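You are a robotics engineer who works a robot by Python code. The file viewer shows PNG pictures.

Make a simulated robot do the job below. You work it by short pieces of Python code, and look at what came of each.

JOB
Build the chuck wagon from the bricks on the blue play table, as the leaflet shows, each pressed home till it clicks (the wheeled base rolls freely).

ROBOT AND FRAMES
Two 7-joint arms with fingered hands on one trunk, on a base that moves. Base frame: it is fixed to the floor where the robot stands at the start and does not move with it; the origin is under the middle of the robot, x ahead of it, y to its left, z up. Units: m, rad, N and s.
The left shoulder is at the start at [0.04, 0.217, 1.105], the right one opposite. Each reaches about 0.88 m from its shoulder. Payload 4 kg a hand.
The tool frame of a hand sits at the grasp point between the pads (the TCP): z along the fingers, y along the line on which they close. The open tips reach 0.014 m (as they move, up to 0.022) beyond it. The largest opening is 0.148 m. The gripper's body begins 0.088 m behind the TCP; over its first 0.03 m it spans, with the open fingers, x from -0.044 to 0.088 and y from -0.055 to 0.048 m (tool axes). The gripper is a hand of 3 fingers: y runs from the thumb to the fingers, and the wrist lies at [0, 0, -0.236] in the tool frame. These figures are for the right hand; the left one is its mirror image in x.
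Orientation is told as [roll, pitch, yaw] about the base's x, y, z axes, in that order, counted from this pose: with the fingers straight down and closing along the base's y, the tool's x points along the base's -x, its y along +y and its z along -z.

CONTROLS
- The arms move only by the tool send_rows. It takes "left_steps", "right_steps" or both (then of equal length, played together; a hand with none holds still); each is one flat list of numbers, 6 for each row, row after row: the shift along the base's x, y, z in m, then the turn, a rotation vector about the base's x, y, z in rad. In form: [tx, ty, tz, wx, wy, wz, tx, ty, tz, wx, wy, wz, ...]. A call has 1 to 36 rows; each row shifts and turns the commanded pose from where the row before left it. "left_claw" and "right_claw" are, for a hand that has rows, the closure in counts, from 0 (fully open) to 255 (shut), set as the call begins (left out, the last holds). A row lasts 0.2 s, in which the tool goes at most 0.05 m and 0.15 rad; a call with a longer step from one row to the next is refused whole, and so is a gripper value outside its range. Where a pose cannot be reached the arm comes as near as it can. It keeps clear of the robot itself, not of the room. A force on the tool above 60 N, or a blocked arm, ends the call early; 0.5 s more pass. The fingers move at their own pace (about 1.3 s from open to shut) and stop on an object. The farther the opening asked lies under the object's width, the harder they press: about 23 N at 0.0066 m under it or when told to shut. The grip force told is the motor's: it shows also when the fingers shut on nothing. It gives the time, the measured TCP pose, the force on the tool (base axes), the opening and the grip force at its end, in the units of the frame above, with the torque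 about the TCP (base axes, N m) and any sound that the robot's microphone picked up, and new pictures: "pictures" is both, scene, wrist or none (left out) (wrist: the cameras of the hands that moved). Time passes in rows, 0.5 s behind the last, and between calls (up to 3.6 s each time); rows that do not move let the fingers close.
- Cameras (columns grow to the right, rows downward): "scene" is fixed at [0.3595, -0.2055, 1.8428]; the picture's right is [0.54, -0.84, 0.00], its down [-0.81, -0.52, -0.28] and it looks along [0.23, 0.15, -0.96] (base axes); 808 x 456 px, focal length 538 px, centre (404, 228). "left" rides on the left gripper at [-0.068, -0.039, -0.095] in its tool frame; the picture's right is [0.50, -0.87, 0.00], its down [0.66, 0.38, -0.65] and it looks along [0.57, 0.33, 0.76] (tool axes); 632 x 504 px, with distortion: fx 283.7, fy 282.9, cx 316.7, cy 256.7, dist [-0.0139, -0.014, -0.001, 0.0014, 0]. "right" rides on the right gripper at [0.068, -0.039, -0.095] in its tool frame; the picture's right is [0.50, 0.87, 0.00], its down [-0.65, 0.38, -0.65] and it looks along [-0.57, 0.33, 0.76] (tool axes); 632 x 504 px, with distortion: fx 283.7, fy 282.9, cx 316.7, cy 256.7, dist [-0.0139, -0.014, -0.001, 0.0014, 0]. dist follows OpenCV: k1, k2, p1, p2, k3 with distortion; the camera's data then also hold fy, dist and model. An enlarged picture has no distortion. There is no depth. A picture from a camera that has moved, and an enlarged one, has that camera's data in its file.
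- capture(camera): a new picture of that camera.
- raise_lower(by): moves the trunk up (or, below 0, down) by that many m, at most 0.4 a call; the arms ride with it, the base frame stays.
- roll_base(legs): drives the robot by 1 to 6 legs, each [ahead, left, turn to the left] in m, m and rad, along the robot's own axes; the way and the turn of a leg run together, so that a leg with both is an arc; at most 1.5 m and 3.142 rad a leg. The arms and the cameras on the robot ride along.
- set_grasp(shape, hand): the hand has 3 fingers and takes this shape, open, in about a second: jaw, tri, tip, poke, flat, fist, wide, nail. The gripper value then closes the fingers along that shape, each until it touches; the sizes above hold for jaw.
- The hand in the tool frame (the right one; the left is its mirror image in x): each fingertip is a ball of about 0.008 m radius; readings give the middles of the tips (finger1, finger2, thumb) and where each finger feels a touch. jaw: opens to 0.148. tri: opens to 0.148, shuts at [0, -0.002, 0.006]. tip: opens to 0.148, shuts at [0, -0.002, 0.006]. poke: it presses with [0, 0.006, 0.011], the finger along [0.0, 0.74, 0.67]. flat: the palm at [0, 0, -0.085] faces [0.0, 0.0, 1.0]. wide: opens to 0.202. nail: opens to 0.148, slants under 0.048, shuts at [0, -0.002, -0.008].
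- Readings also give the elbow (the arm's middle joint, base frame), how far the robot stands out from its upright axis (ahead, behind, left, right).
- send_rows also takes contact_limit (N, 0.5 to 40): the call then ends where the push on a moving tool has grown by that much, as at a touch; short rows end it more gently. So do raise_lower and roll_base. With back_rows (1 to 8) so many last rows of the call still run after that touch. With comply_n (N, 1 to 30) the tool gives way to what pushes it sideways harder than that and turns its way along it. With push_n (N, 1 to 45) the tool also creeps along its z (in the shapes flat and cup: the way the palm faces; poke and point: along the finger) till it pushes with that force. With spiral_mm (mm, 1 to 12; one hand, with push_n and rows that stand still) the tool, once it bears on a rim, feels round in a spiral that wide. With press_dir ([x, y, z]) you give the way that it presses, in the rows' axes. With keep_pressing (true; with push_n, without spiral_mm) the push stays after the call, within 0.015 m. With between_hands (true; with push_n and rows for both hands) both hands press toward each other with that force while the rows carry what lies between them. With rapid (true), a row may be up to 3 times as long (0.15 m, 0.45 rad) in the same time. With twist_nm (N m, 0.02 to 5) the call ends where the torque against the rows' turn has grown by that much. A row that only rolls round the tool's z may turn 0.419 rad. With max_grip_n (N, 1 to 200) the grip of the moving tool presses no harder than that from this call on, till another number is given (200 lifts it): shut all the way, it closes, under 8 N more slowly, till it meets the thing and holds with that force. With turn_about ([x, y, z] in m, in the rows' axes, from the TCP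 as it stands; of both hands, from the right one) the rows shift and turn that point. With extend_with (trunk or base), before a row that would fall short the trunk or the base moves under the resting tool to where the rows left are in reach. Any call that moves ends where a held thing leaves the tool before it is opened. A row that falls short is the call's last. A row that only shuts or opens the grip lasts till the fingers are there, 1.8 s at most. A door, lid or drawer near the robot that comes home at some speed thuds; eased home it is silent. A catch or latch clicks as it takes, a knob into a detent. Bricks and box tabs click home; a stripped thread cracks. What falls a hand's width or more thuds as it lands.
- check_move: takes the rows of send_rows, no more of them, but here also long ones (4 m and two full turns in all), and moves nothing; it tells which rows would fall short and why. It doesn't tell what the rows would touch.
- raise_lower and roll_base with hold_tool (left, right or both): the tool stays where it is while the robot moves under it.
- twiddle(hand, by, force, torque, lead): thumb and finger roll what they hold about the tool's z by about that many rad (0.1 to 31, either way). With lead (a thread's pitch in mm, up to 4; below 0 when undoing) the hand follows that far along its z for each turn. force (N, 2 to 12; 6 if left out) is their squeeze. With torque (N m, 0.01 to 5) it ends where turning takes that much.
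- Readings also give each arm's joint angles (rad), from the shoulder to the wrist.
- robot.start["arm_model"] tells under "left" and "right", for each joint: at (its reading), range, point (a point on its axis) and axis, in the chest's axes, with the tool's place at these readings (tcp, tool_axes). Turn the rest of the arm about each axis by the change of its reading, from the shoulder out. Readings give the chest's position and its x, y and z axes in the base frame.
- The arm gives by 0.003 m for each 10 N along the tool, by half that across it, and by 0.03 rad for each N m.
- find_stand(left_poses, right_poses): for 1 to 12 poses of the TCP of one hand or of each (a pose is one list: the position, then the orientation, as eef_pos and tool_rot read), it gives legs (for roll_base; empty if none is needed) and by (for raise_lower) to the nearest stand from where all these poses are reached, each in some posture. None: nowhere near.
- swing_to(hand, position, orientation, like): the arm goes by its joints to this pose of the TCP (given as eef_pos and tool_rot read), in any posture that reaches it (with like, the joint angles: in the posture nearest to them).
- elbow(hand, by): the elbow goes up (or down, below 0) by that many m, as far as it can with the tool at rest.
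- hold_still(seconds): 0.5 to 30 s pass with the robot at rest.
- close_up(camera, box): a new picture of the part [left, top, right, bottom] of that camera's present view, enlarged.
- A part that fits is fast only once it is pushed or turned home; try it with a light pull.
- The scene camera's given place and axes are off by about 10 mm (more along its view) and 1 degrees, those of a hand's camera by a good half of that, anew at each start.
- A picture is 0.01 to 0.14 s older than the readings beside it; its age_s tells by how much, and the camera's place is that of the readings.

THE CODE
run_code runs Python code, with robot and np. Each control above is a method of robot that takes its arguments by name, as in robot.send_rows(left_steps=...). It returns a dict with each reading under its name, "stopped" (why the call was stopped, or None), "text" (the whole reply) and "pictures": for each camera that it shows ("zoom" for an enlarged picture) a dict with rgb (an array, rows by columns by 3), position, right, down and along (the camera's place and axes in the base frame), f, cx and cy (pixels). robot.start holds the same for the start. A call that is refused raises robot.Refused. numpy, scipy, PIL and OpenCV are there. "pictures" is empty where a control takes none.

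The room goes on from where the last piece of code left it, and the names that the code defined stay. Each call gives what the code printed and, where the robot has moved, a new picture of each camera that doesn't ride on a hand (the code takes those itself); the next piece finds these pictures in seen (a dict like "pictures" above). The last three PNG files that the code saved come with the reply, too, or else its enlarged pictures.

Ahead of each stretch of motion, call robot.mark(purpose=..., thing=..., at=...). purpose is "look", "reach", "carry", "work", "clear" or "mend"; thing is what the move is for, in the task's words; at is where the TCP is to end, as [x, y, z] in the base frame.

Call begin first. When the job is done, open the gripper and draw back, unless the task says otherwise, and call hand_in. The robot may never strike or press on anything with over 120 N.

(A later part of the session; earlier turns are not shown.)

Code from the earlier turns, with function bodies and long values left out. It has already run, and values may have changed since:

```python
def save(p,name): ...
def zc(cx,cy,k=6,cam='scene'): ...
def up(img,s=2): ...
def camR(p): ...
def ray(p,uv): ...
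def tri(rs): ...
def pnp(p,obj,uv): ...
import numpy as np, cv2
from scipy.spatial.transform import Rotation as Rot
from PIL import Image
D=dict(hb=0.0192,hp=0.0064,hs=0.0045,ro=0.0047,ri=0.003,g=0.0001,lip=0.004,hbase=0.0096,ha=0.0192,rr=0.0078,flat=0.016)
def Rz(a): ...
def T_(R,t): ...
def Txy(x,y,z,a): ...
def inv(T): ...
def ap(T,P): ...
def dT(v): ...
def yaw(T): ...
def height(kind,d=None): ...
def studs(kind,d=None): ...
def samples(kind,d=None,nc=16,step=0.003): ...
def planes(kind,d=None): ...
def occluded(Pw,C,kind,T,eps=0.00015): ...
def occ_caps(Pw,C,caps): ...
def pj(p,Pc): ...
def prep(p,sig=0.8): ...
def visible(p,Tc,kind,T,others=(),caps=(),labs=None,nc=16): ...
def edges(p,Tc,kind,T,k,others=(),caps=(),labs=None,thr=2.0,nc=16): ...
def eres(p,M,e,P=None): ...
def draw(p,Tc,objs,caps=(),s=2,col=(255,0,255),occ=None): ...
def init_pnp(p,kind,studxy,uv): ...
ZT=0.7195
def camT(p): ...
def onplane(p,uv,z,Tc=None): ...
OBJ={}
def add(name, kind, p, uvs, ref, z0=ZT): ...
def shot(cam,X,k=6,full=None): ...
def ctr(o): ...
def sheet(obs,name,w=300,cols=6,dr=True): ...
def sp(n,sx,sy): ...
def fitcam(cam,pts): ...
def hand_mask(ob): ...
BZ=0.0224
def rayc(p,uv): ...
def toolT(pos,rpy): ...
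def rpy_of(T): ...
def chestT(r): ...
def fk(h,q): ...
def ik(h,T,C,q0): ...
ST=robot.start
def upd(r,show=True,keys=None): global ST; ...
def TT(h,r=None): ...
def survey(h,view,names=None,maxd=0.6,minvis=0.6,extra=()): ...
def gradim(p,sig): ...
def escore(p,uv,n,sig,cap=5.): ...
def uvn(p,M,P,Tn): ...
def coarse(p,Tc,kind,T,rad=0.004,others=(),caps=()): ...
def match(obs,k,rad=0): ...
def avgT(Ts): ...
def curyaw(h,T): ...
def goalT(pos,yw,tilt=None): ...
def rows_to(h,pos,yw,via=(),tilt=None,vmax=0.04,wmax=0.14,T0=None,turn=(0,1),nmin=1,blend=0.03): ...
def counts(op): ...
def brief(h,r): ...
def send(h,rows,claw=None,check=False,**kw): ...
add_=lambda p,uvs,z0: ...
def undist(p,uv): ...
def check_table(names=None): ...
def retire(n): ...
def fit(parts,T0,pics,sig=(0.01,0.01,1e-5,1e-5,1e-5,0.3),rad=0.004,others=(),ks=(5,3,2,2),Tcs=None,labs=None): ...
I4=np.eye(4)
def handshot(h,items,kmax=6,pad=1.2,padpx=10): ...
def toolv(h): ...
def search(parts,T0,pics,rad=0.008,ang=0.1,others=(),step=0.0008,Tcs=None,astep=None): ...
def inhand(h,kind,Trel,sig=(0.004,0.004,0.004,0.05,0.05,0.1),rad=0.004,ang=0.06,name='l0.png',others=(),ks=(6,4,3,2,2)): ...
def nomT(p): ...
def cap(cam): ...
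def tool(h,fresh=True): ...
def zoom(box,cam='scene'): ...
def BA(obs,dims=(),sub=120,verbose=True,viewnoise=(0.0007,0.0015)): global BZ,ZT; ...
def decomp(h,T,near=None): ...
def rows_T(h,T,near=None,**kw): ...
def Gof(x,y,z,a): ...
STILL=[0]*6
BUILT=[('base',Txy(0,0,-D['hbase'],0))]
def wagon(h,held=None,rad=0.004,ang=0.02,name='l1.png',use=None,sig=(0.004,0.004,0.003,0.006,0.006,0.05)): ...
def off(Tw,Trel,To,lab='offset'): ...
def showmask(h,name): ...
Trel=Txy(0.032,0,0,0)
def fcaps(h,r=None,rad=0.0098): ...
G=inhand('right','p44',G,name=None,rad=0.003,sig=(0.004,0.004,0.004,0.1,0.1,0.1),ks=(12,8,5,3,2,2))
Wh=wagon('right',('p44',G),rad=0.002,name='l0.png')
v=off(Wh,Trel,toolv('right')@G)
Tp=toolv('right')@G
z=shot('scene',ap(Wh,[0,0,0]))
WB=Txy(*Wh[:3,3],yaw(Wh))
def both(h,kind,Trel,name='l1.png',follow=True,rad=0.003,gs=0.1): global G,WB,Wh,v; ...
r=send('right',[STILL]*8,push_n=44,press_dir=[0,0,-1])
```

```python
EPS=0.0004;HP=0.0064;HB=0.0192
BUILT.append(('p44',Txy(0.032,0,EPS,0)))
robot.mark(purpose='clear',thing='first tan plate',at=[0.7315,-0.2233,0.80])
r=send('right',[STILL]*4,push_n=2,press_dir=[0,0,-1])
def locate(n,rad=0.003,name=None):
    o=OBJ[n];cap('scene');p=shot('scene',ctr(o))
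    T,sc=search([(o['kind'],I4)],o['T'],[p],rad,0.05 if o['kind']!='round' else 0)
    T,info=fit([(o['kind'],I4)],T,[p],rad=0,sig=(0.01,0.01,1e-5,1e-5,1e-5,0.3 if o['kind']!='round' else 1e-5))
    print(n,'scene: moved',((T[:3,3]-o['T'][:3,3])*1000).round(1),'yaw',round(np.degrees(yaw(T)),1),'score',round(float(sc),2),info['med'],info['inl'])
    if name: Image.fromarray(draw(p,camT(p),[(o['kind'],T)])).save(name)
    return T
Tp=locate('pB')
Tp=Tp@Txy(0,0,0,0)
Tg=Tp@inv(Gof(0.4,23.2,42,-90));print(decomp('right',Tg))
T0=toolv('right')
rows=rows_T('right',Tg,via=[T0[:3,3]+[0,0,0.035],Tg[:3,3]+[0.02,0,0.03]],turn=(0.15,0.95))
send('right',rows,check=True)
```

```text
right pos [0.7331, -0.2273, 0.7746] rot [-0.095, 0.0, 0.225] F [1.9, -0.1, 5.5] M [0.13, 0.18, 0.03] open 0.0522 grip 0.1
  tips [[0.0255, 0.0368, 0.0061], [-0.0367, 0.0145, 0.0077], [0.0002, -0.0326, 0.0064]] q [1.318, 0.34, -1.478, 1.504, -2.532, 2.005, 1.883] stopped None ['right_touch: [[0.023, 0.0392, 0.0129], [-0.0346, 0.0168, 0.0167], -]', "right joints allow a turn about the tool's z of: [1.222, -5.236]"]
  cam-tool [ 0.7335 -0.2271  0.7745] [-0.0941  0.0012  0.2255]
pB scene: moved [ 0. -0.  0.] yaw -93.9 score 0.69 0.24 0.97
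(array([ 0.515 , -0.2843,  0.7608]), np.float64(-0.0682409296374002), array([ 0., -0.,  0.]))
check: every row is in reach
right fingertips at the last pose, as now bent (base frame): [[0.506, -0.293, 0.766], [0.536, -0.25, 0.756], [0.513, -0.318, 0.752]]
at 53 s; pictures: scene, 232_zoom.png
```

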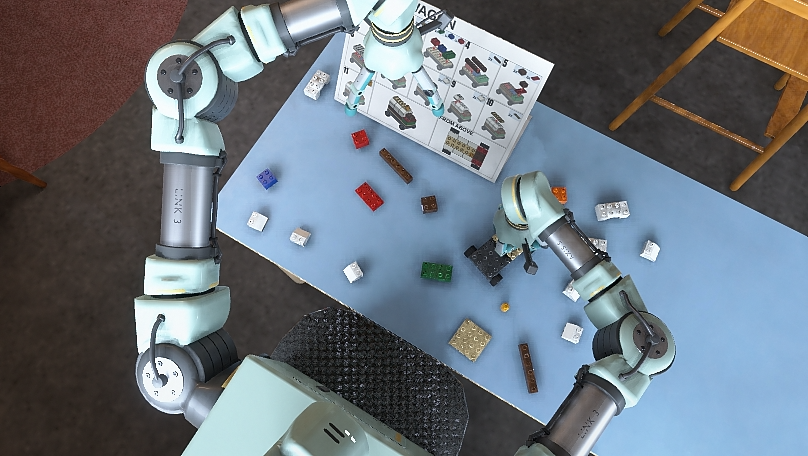

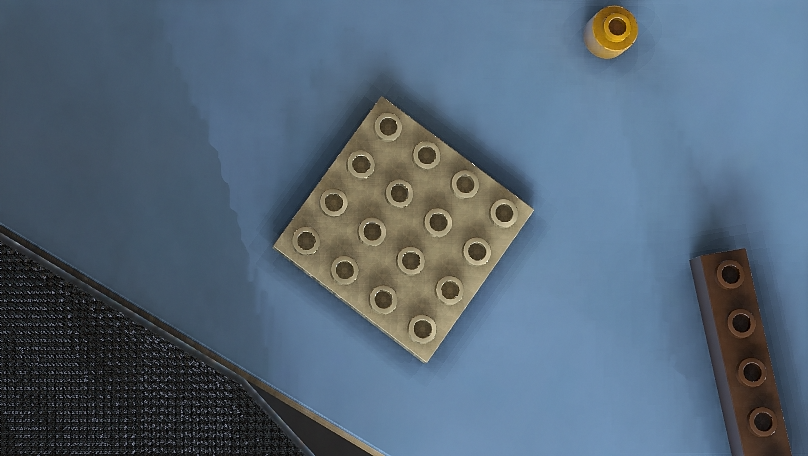

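```python
print(ST['text'])
z=zc(500,245,5);Image.fromarray(up(z['rgb'])).save('l0.png')
f=cap('right');Image.fromarray(up(f['rgb'])).save('l1.png')
z=zc(370,240,2.2,'right');Image.fromarray(up(z['rgb'])).save('l2.png')
```

```text
t: 50.9
left_eef_pos: [0.7622, 0.0799, 1.0427]
left_tool_rot: [-0.001, 0.003, 0.051]
left_wrist_force: [-0.2, -0.7, 0.4]
left_mean force: [0.0, 0.05, -0.01]
left_ft_torque: [0.0, -0.01, 0.03]
left_opening: 0.1479
left_gripper_force: 0.1
left_shape: jaw
left_fingertips: [[-0.071, 0.0411, 0.0065], [0.0715, 0.0409, 0.0058], [-0.0002, -0.0819, 0.0064]]
left_joint angles: [2.014, 0.52, -1.817, 1.257, -1.897, 2.056, -1.555]
left_elbow: [0.5198, 0.2226, 1.243]
right_eef_pos: [0.7331, -0.2273, 0.7746]
right_tool_rot: [-0.095, 0.0, 0.225]
right_wrist_force: [1.9, -0.1, 5.5]
right_mean force: [-2.96, -0.39, 16.8]
right_ft_torque: [0.13, 0.18, 0.03]
right_opening: 0.0522
right_gripper_force: 0.1
right_shape: jaw
right_fingertips: [[0.0255, 0.0368, 0.0061], [-0.0367, 0.0145, 0.0077], [0.0002, -0.0326, 0.0064]]
right_touch: [[0.023, 0.0392, 0.0129], [-0.0346, 0.0168, 0.0167], -]
right_joint angles: [1.318, 0.34, -1.478, 1.504, -2.532, 2.005, 1.883]
right_elbow: [0.598, -0.4555, 1.0219]
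right joints allow a turn about the tool's z of: [1.222, -5.236]
trunk travel left (down, up): [-0.278, 0.228]
robot x, y, heading: [0.1966, -0.1634, 0.049]
stands out: [0.671, 0.276, 0.449, 0.376]
chest position: [0.2026, -0.1634, 1.1076]
chest axes: [[0.9987, 0.0501, -0.0049], [-0.0501, 0.9987, -0.0006], [0.0049, 0.0008, 1.0]]
at 54 s; pictures: l0.png, l1.png, l2.png
```

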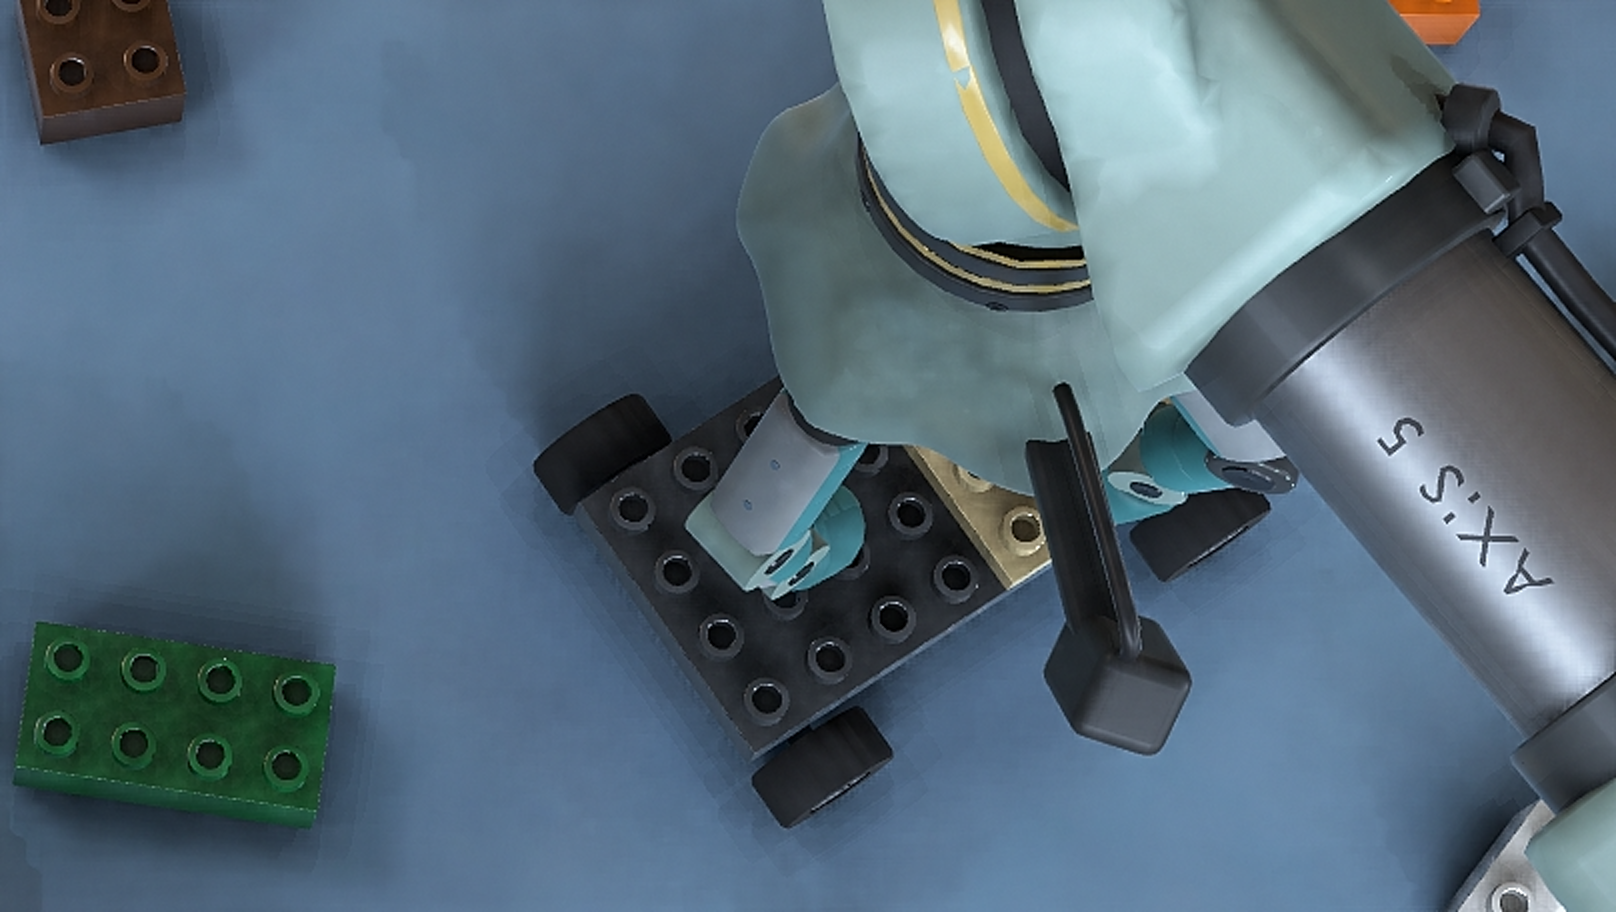

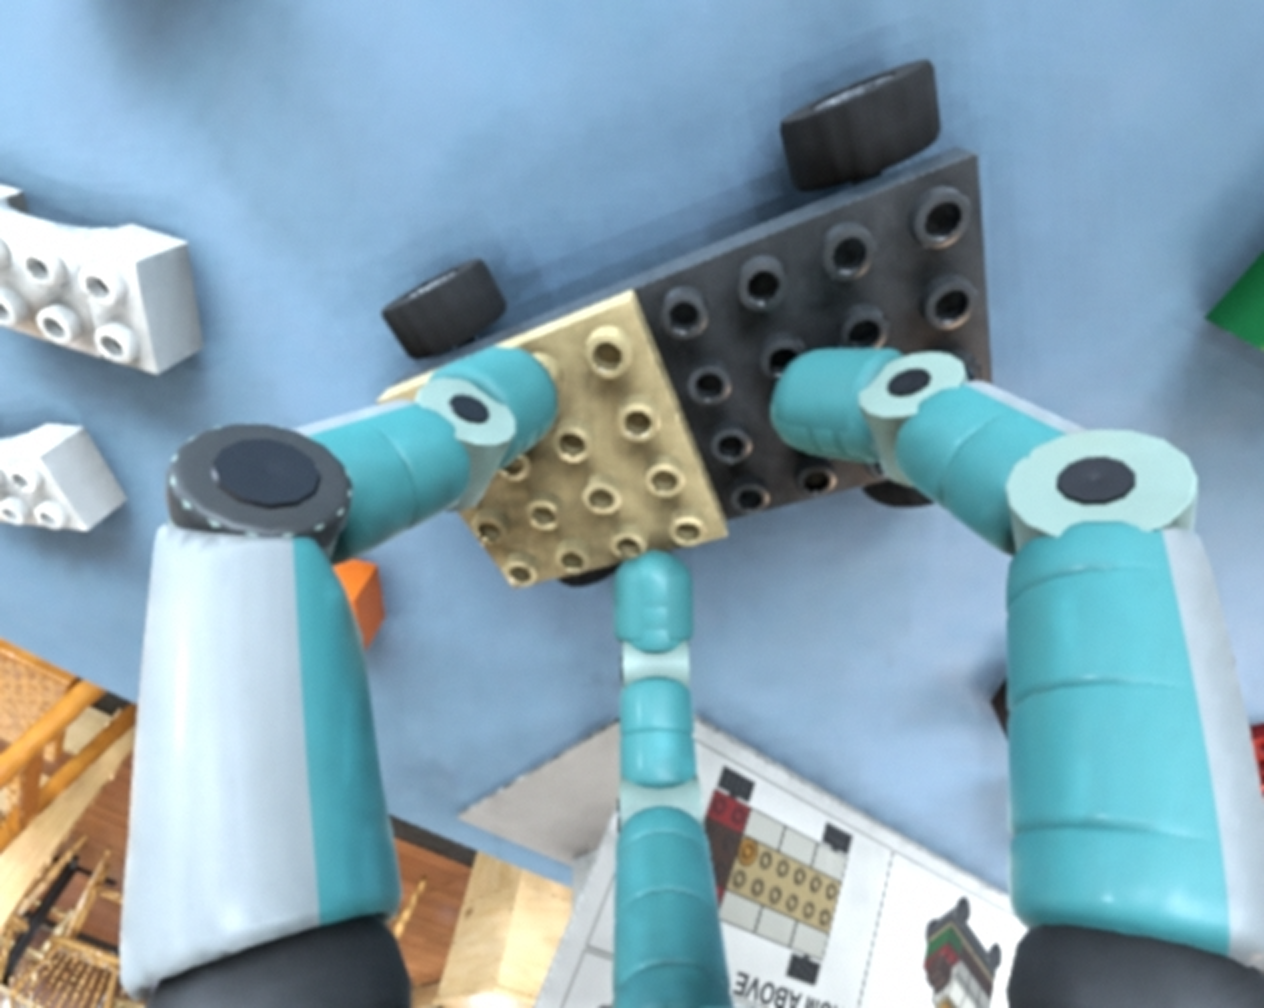

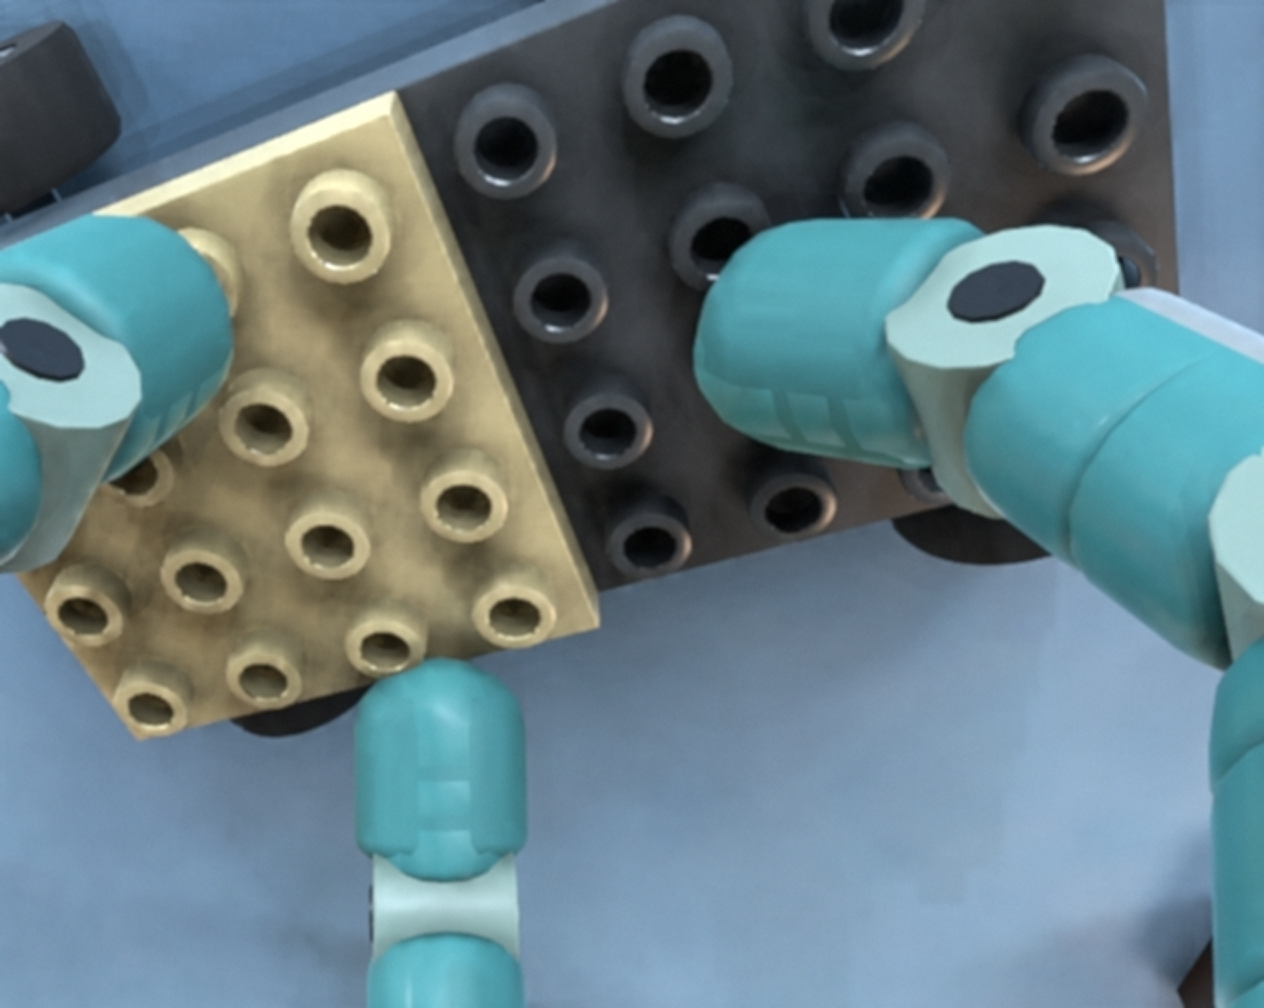

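```python
r=send('right',[[0,0,0.006,0,0,0],[0,0,0.012,0,0,0]])
T0=toolv('right')
robot.mark(purpose='reach',thing='second tan 4x4 plate',at=[float(Tg[0,3]),float(Tg[1,3]),0.734])
rows=rows_T('right',Tg,via=[T0[:3,3]+[-0.01,0,0.015],Tg[:3,3]+[0.02,0,0.03]],turn=(0.05,0.9))
r=send('right',rows,claw=counts(0.088))
G=inhand('right','p44',inv(toolv('right'))@Tp)
cap('scene');z=zc(495,250,6);zsw=z;Image.fromarray(up(z['rgb'])).save('l1.png')
```

```text
right pos [0.7326, -0.2272, 0.7891] rot [-0.098, 0.002, 0.223] F [-0.7, 0.0, -0.4] M [0.02, -0.02, -0.01] open 0.0498 grip 0.1
  tips [[0.0281, 0.0166, 0.0059], [-0.0284, 0.0155, 0.0056], [0.0002, -0.0322, 0.0054]] q [1.349, 0.344, -1.478, 1.522, -2.519, 2.035, 1.881] stopped None ["right joints allow a turn about the tool's z of: [1.396, -5.061]"]
  cam-tool [ 0.7322 -0.2272  0.7893] [-0.0976  0.0021  0.2238]
right pos [0.5148, -0.2859, 0.7631] rot [0.002, 0.002, -0.068] F [0.2, 0.4, -0.6] M [-0.02, 0.03, -0.02] open 0.0867 grip 0.0
  tips [[0.0449, 0.0262, 0.0056], [-0.0452, 0.0266, 0.006], [-0.0007, -0.0516, 0.0064]] q [1.059, 0.648, -1.415, 2.409, -2.738, 2.189, 2.609] stopped None ["right joints allow a turn about the tool's z of: [0.524, -6.283]"]
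  cam-tool [ 0.5143 -0.2861  0.7629] [ 0.0008  0.0022 -0.0677]
in hand: pos mm [-0.068  24.4402 43.0866] tilt deg [-0.0077  0.03  ] yaw -89.94 {'n': 871, 'med': 0.23, 'inl': 0.95, 'sd': array([0.0477, 0.046 , 0.0793, 1.3901, 1.3978, 0.6892])}
at 57 s; pictures: scene, l0.png, l1.png
```

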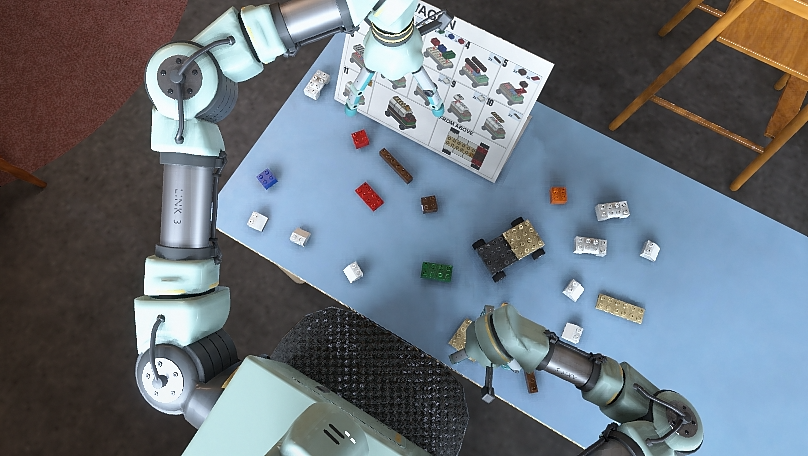

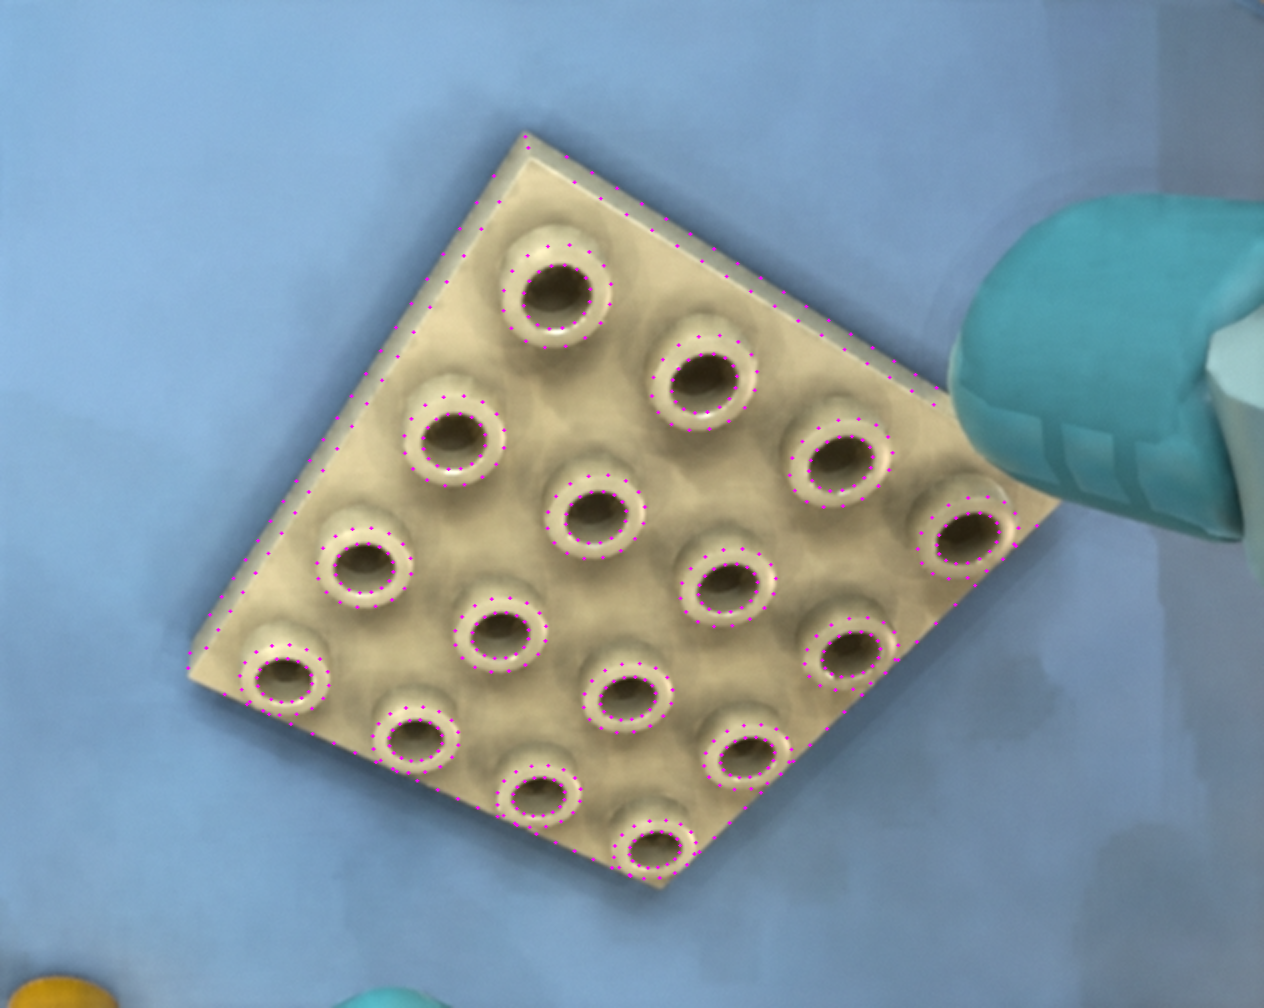

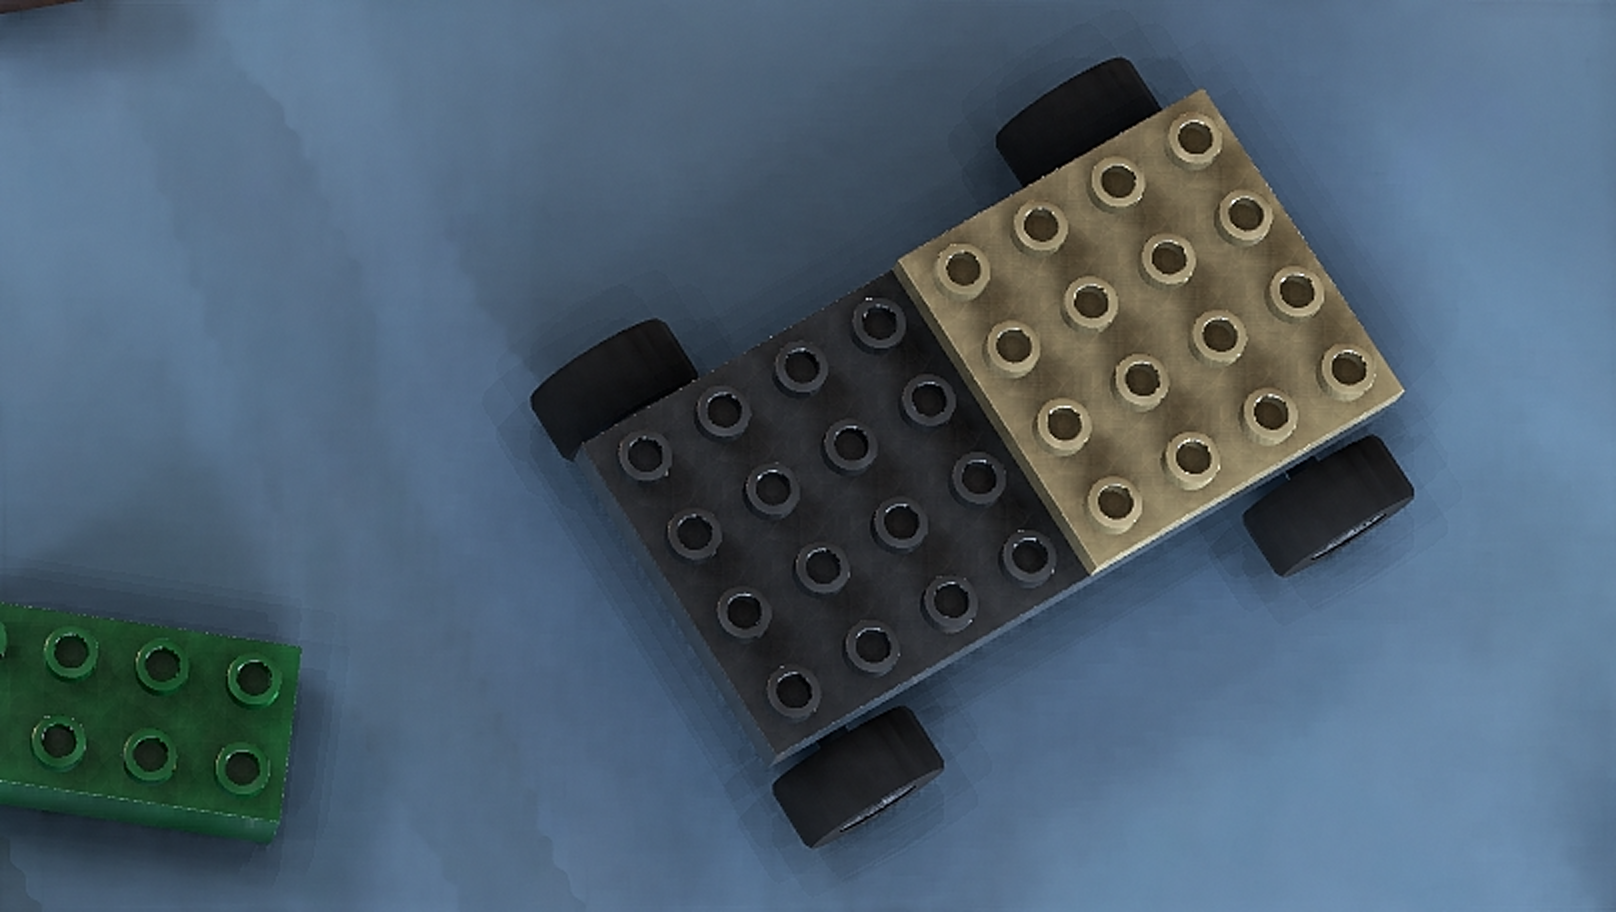

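```python
zt=ZT+BZ+D['hbase']
a_=onplane(zsw,np.array((645,455))/2,zt+D['hs'],camT(zsw));b_=onplane(zsw,np.array((1348,368))/2,zt+HP+D['hs'],camT(zsw))
c_=(a_+b_)/2;WB=Txy(c_[0],c_[1],zt,np.arctan2(*(b_-a_)[1::-1])-np.arctan2(-3,7))
def wagon_scene(rad=0.003,ang=0.03,name=None,use=None):
    global WB
    cap('scene');top=max(T[2,3]+height(k) for k,T in BUILT);p=shot('scene',ap(WB,[0,0,top/2]),5.5)
    W0=Txy(WB[0,3],WB[1,3],ZT+BZ+D['hbase'],yaw(WB));use=use or BUILT
    T,sc=search(use,W0,[p],rad,ang);T,info=fit(use,T,[p],rad=0)
    print('wagon(scene)',T[:3,3],round(np.degrees(yaw(T)),2),'moved',(inv(WB)@T)[:3,3].round(4)*1000,'score',round(float(sc),2),info['med'],info['inl']);WB=T
    if name: Image.fromarray(draw(p,camT(p),[(k,T@Tr) for k,Tr in BUILT])).save(name)
wagon_scene()
Tp=toolv('right')@G
r=send('right',rows_T('right',Tp@inv(Gof(0.4,23.2,16.6,-90)),vmax=0.012))
G=inhand('right','p44',inv(toolv('right'))@Tp,name=None)
assert abs(G[0,3])<0.003 and abs(G[1,3]-0.023)<0.003
r=send('right',[STILL]*4,push_n=4)
r=send('right',[STILL]*5,claw=counts(0.05),push_n=4,max_grip_n=5)
G=inhand('right','p44',G)
```

```text
wagon(scene) [ 0.7205 -0.2303  0.7505] -27.06 moved [ 0.  -0.2 -0. ] score 0.65 0.19 0.96
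right pos [0.5145, -0.2834, 0.7356] rot [0.001, 0.003, -0.066] F [-0.6, -0.1, 0.7] M [0.0, 0.03, 0.01] open 0.0867 grip 0.0
  tips [[0.0449, 0.0262, 0.0056], [-0.0452, 0.0266, 0.006], [-0.0007, -0.0516, 0.0064]] q [1.005, 0.648, -1.449, 2.365, -2.789, 2.138, 2.601] stopped None ["right joints allow a turn about the tool's z of: [0.524, -6.283]"]
  cam-tool [ 0.5146 -0.284   0.7359] [ 0.0007  0.0034 -0.0667]
in hand: pos mm [ 0.0834 22.9594 16.5126] tilt deg [ 0.0664 -0.0539] yaw -89.87 {'n': 876, 'med': 0.24, 'inl': 0.95, 'sd': array([0.0434, 0.0418, 0.06  , 1.1239, 1.1385, 0.6608])}
right pos [0.5144, -0.2833, 0.7355] rot [0.006, 0.0, -0.066] F [0.1, -1.4, 4.4] M [0.12, -0.02, -0.03] open 0.0866 grip 0.1
  tips [[0.0449, 0.0262, 0.0056], [-0.0452, 0.0266, 0.006], [-0.0007, -0.0516, 0.0064]] q [1.0, 0.649, -1.447, 2.365, -2.793, 2.131, 2.601] stopped None ['right_touch: [[0.0463, 0.0262, 0.0149], [-0.0462, 0.0254, 0.0141], -]', "right joints allow a turn about the tool's z of: [0.524, -6.283]"]
  cam-tool [ 0.5147 -0.2833  0.735 ] [ 0.0051  0.0005 -0.0663]
right pos [0.5154, -0.2823, 0.7364] rot [0.004, 0.002, -0.066] F [0.2, 1.5, 4.5] M [0.06, 0.01, 0.01] open 0.0587 grip 4.7
  tips [[0.0359, 0.0191, 0.0058], [-0.036, 0.0193, 0.0064], [0.0004, -0.0307, 0.0045]] q [1.004, 0.648, -1.445, 2.365, -2.789, 2.135, 2.601] stopped None ['right_touch: [[0.0326, 0.0193, 0.0102], [-0.0307, 0.0181, 0.0106], -]', "right joints allow a turn about the tool's z of: [0.524, -6.283]"]
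  cam-tool [ 0.5145 -0.2832  0.7365] [ 0.0034  0.0022 -0.0656]
in hand: pos mm [ 1.095  20.6924 16.4636] tilt deg [-0.0658  0.1656] yaw -89.43 {'n': 838, 'med': 0.22, 'inl': 0.95, 'sd': array([0.0486, 0.0432, 0.0647, 1.1355, 1.1726, 0.6576])}
at 66 s; pictures: scene, l0.png
```

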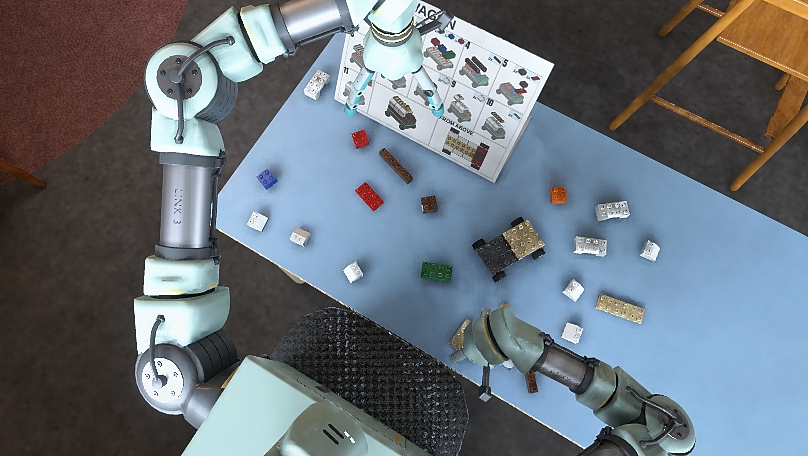

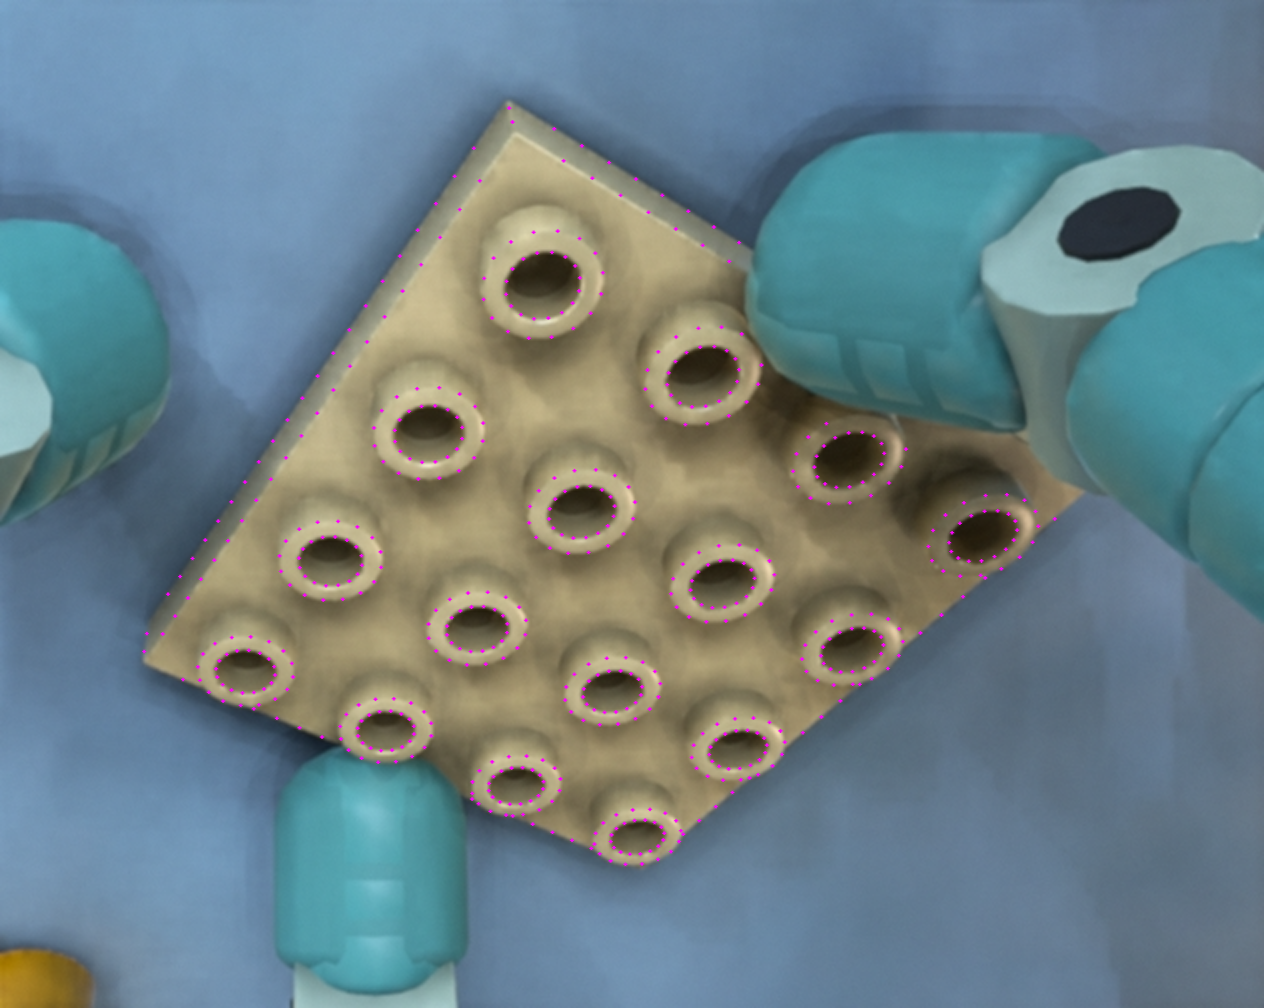

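```python
Trel=Txy(-0.032,0,EPS,0)
robot.mark(purpose='carry',thing='second tan 4x4 plate',at=[0.71,-0.225,0.771])
r=send('right',[[0,0,0.002,0,0,0],[0,0,0.004,0,0,0],[0,0,0.006,0,0,0]])
G[2,3]+=0.003
G=inhand('right','p44',G,sig=(0.004,0.004,0.004,0.1,0.1,0.1),ks=(14,10,6,4,3,2))
Tg=WB@Trel@Txy(0,0,0.014,0)@inv(G);print(decomp('right',Tg))
```

```text
right pos [0.5152, -0.2843, 0.747] rot [-0.001, 0.001, -0.067] F [0.1, -0.1, 0.3] M [-0.02, -0.04, 0.01] open 0.0536 grip 4.6
  tips [[0.035, 0.017, 0.0061], [-0.0339, 0.0164, 0.0058], [-0.0004, -0.0277, 0.0052]] q [1.026, 0.649, -1.435, 2.384, -2.77, 2.159, 2.602] stopped None ['right_touch: [[0.032, 0.0199, 0.0147], [-0.0318, 0.0197, 0.0146], -]', "right joints allow a turn about the tool's z of: [0.524, -6.283]"]
  cam-tool [ 0.5144 -0.2842  0.747 ] [-0.0006  0.0023 -0.0664]
in hand: pos mm [ 0.8911 19.5639 19.5102] tilt deg [ 0.0416 -4.2524] yaw -89.53 {'n': 829, 'med': 0.23, 'inl': 0.94, 'sd': array([0.0509, 0.0432, 0.068 , 1.3128, 1.3697, 0.6933])}
(array([ 0.7086, -0.223 ,  0.7858]), np.float64(1.106661413859622), array([-0.0339, -0.0661,  0.    ]))
at 68 s; pictures: scene, l0.png
```

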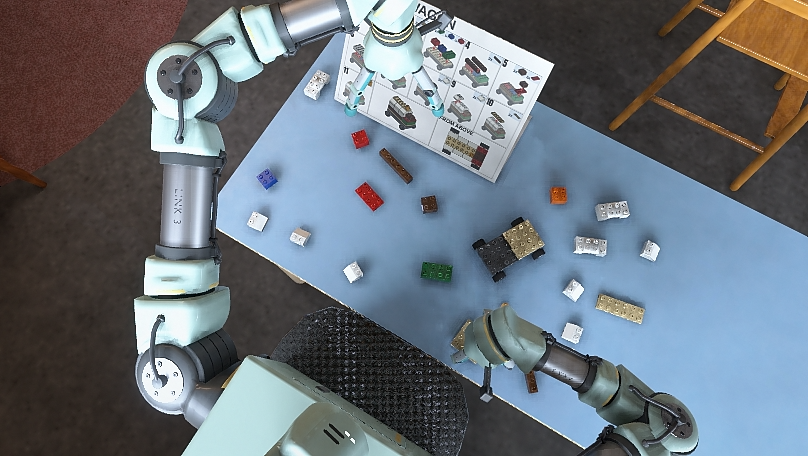

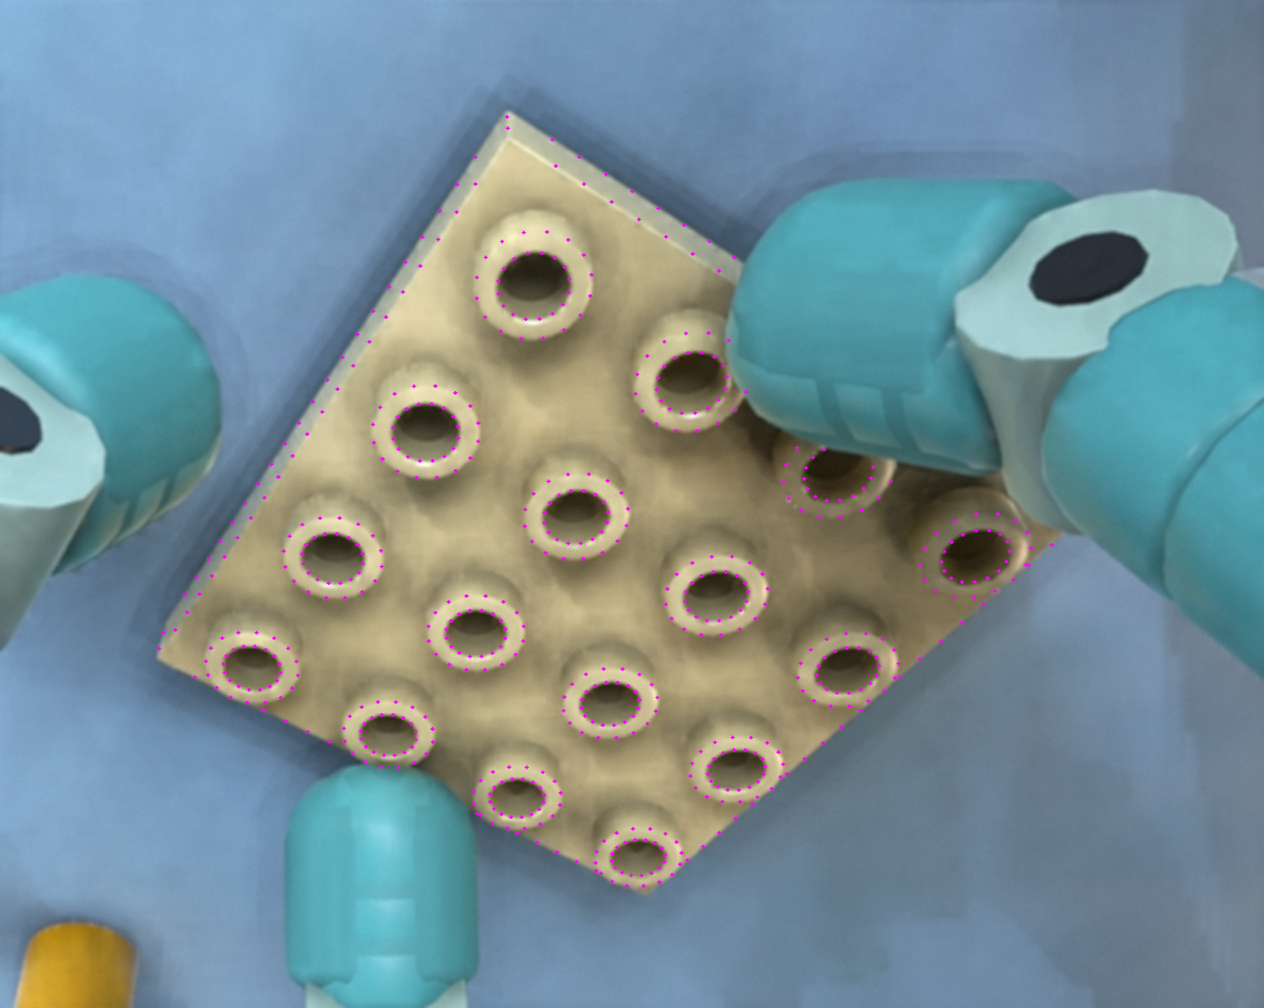

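```python
Tg=WB@Trel@Txy(-0.002,0,0.015,0)@dT([0,0,0,0,-0.015,0])@inv(G)
T0=toolv('right')
rows=rows_T('right',Tg,via=[np.r_[T0[:2,3]+[0.005,0.0],Tg[2,3]+0.006]],vmax=0.03,blend=0.025,turn=(0.12,0.95))
send('right',rows,check=True)
r=send('right',rows)
both('right','p44',Trel,follow=False)
```

```text
check: every row is in reach
right fingertips at the last pose, as now bent (base frame): [[0.677, -0.244, 0.779], [0.707, -0.184, 0.779], [0.732, -0.234, 0.784]]
right pos [0.7077, -0.2213, 0.786] rot [-0.088, -0.007, 1.109] F [-0.3, -0.4, -0.3] M [0.03, -0.02, 0.0] open 0.0535 grip 5.0
  tips [[0.035, 0.017, 0.0061], [-0.0339, 0.0164, 0.0058], [-0.0004, -0.0277, 0.0052]] q [1.407, 0.408, -1.606, 1.712, -2.4, 1.827, 1.258] stopped None ['right_touch: [[0.0324, 0.0204, 0.0148], [-0.0323, 0.02, 0.0151], -]', "right joints allow a turn about the tool's z of: [2.094, -4.538]"]
  cam-tool [ 0.7069 -0.2218  0.7861] [-0.0884 -0.0055  1.108 ]
in hand: pos mm [ 0.8566 19.863  19.6196] tilt deg [ 0.025  -6.9868] yaw -89.58 {'n': 824, 'med': 0.33, 'inl': 0.87, 'sd': array([0.0253, 0.0668, 0.0791, 1.5699, 1.4786, 0.763 ])}
wagon moved (own axes) mm [1.8997 0.9034 0.7803] rot deg [-0.1716 -0.0183 -0.0651] {'n': 753, 'med': 0.26, 'inl': 0.85, 'sd': array([0.0388, 0.0297, 0.1158, 1.843 , 1.8009, 0.707 ])}
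offset mm [-3.92 -0.52 13.16] deg [0.49 1.96 0.21]
at 71 s; pictures: scene, l1.png
```

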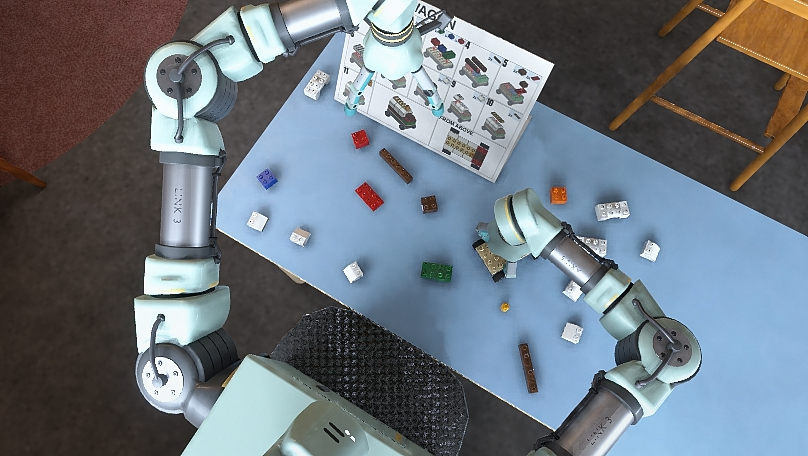

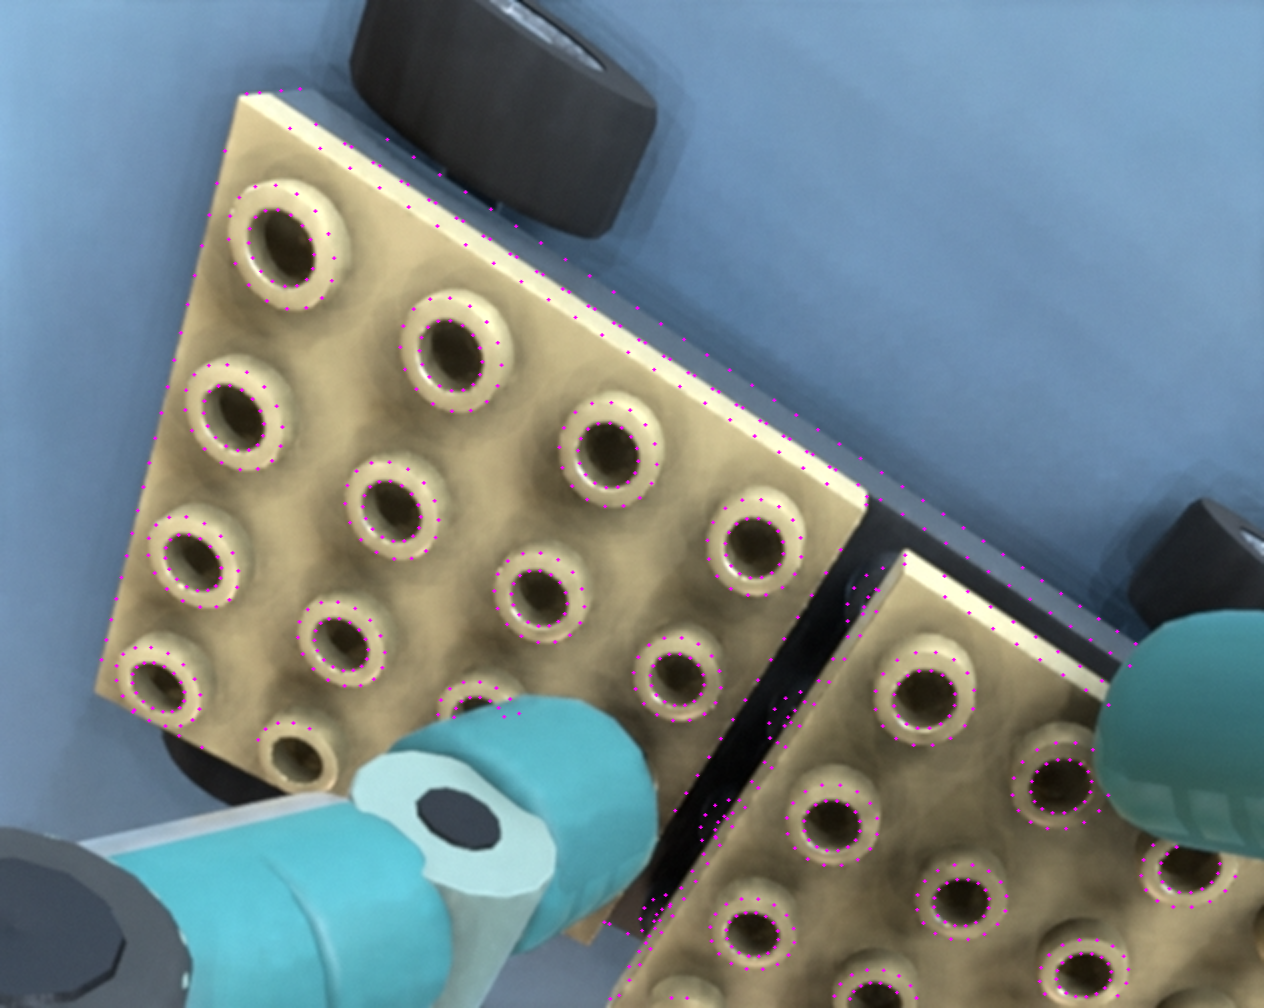

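```python
def align_rows(h,Trel,x=0,y=0,z=0,rot=(1,1,1),n=2,gain=1.0):
    """rows that bring the held part to the offset (mm) from its place; rot: share of each angle error to take out"""
    Tt=toolv(h);To=Tt@G;F=Wh@Trel;d=inv(F)@To
    rv=Rot.from_matrix(d[:3,:3]).as_rotvec()*(1-np.array(rot))
    p=np.array([x,y,z])/1000;p[:2]=d[:2,3]+gain*(p[:2]-d[:2,3])
    Tg=F@T_(Rot.from_rotvec(rv).as_matrix(),p)@inv(G)
    row=np.r_[Tg[:3,3]-Tt[:3,3],Rot.from_matrix(Tg[:3,:3]@Tt[:3,:3].T).as_rotvec()]
    return [row/n]*n
r=send('right',align_rows('right',Trel,-0.8,0,7.3,rot=(0.8,0,1)))
both('right','p44',Trel,follow=False,name=None,rad=0.002)
```

```text
right pos [0.7098, -0.2234, 0.781] rot [-0.085, 0.004, 1.108] F [0.4, -0.4, -0.1] M [0.01, 0.02, 0.0] open 0.0535 grip 4.8
  tips [[0.035, 0.017, 0.0061], [-0.0339, 0.0164, 0.0058], [-0.0004, -0.0277, 0.0052]] q [1.4, 0.401, -1.609, 1.686, -2.396, 1.82, 1.241] stopped None ['right_touch: [[0.0325, 0.0189, 0.0149], [-0.0322, 0.0197, 0.0148], -]', "right joints allow a turn about the tool's z of: [2.094, -4.538]"]
  cam-tool [ 0.7094 -0.2232  0.7806] [-0.084   0.0036  1.1078]
in hand: pos mm [ 0.9105 19.8376 19.5866] tilt deg [-0.0374 -6.9889] yaw -89.6 {'n': 825, 'med': 0.32, 'inl': 0.86, 'sd': array([0.025 , 0.0637, 0.0763, 1.5704, 1.4767, 0.7656])}
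wagon moved (own axes) mm [-0.5595 -1.0308 -0.0392] rot deg [-0.3238 -0.0011 -0.0392] {'n': 698, 'med': 0.23, 'inl': 0.89, 'sd': array([0.037 , 0.0301, 0.1109, 1.7714, 1.8302, 0.7114])}
offset mm [-0.56  0.05  7.81] deg [0.06 2.19 0.24]
at 72 s; pictures: scene, 273_zoom.png, 274_zoom.png
```

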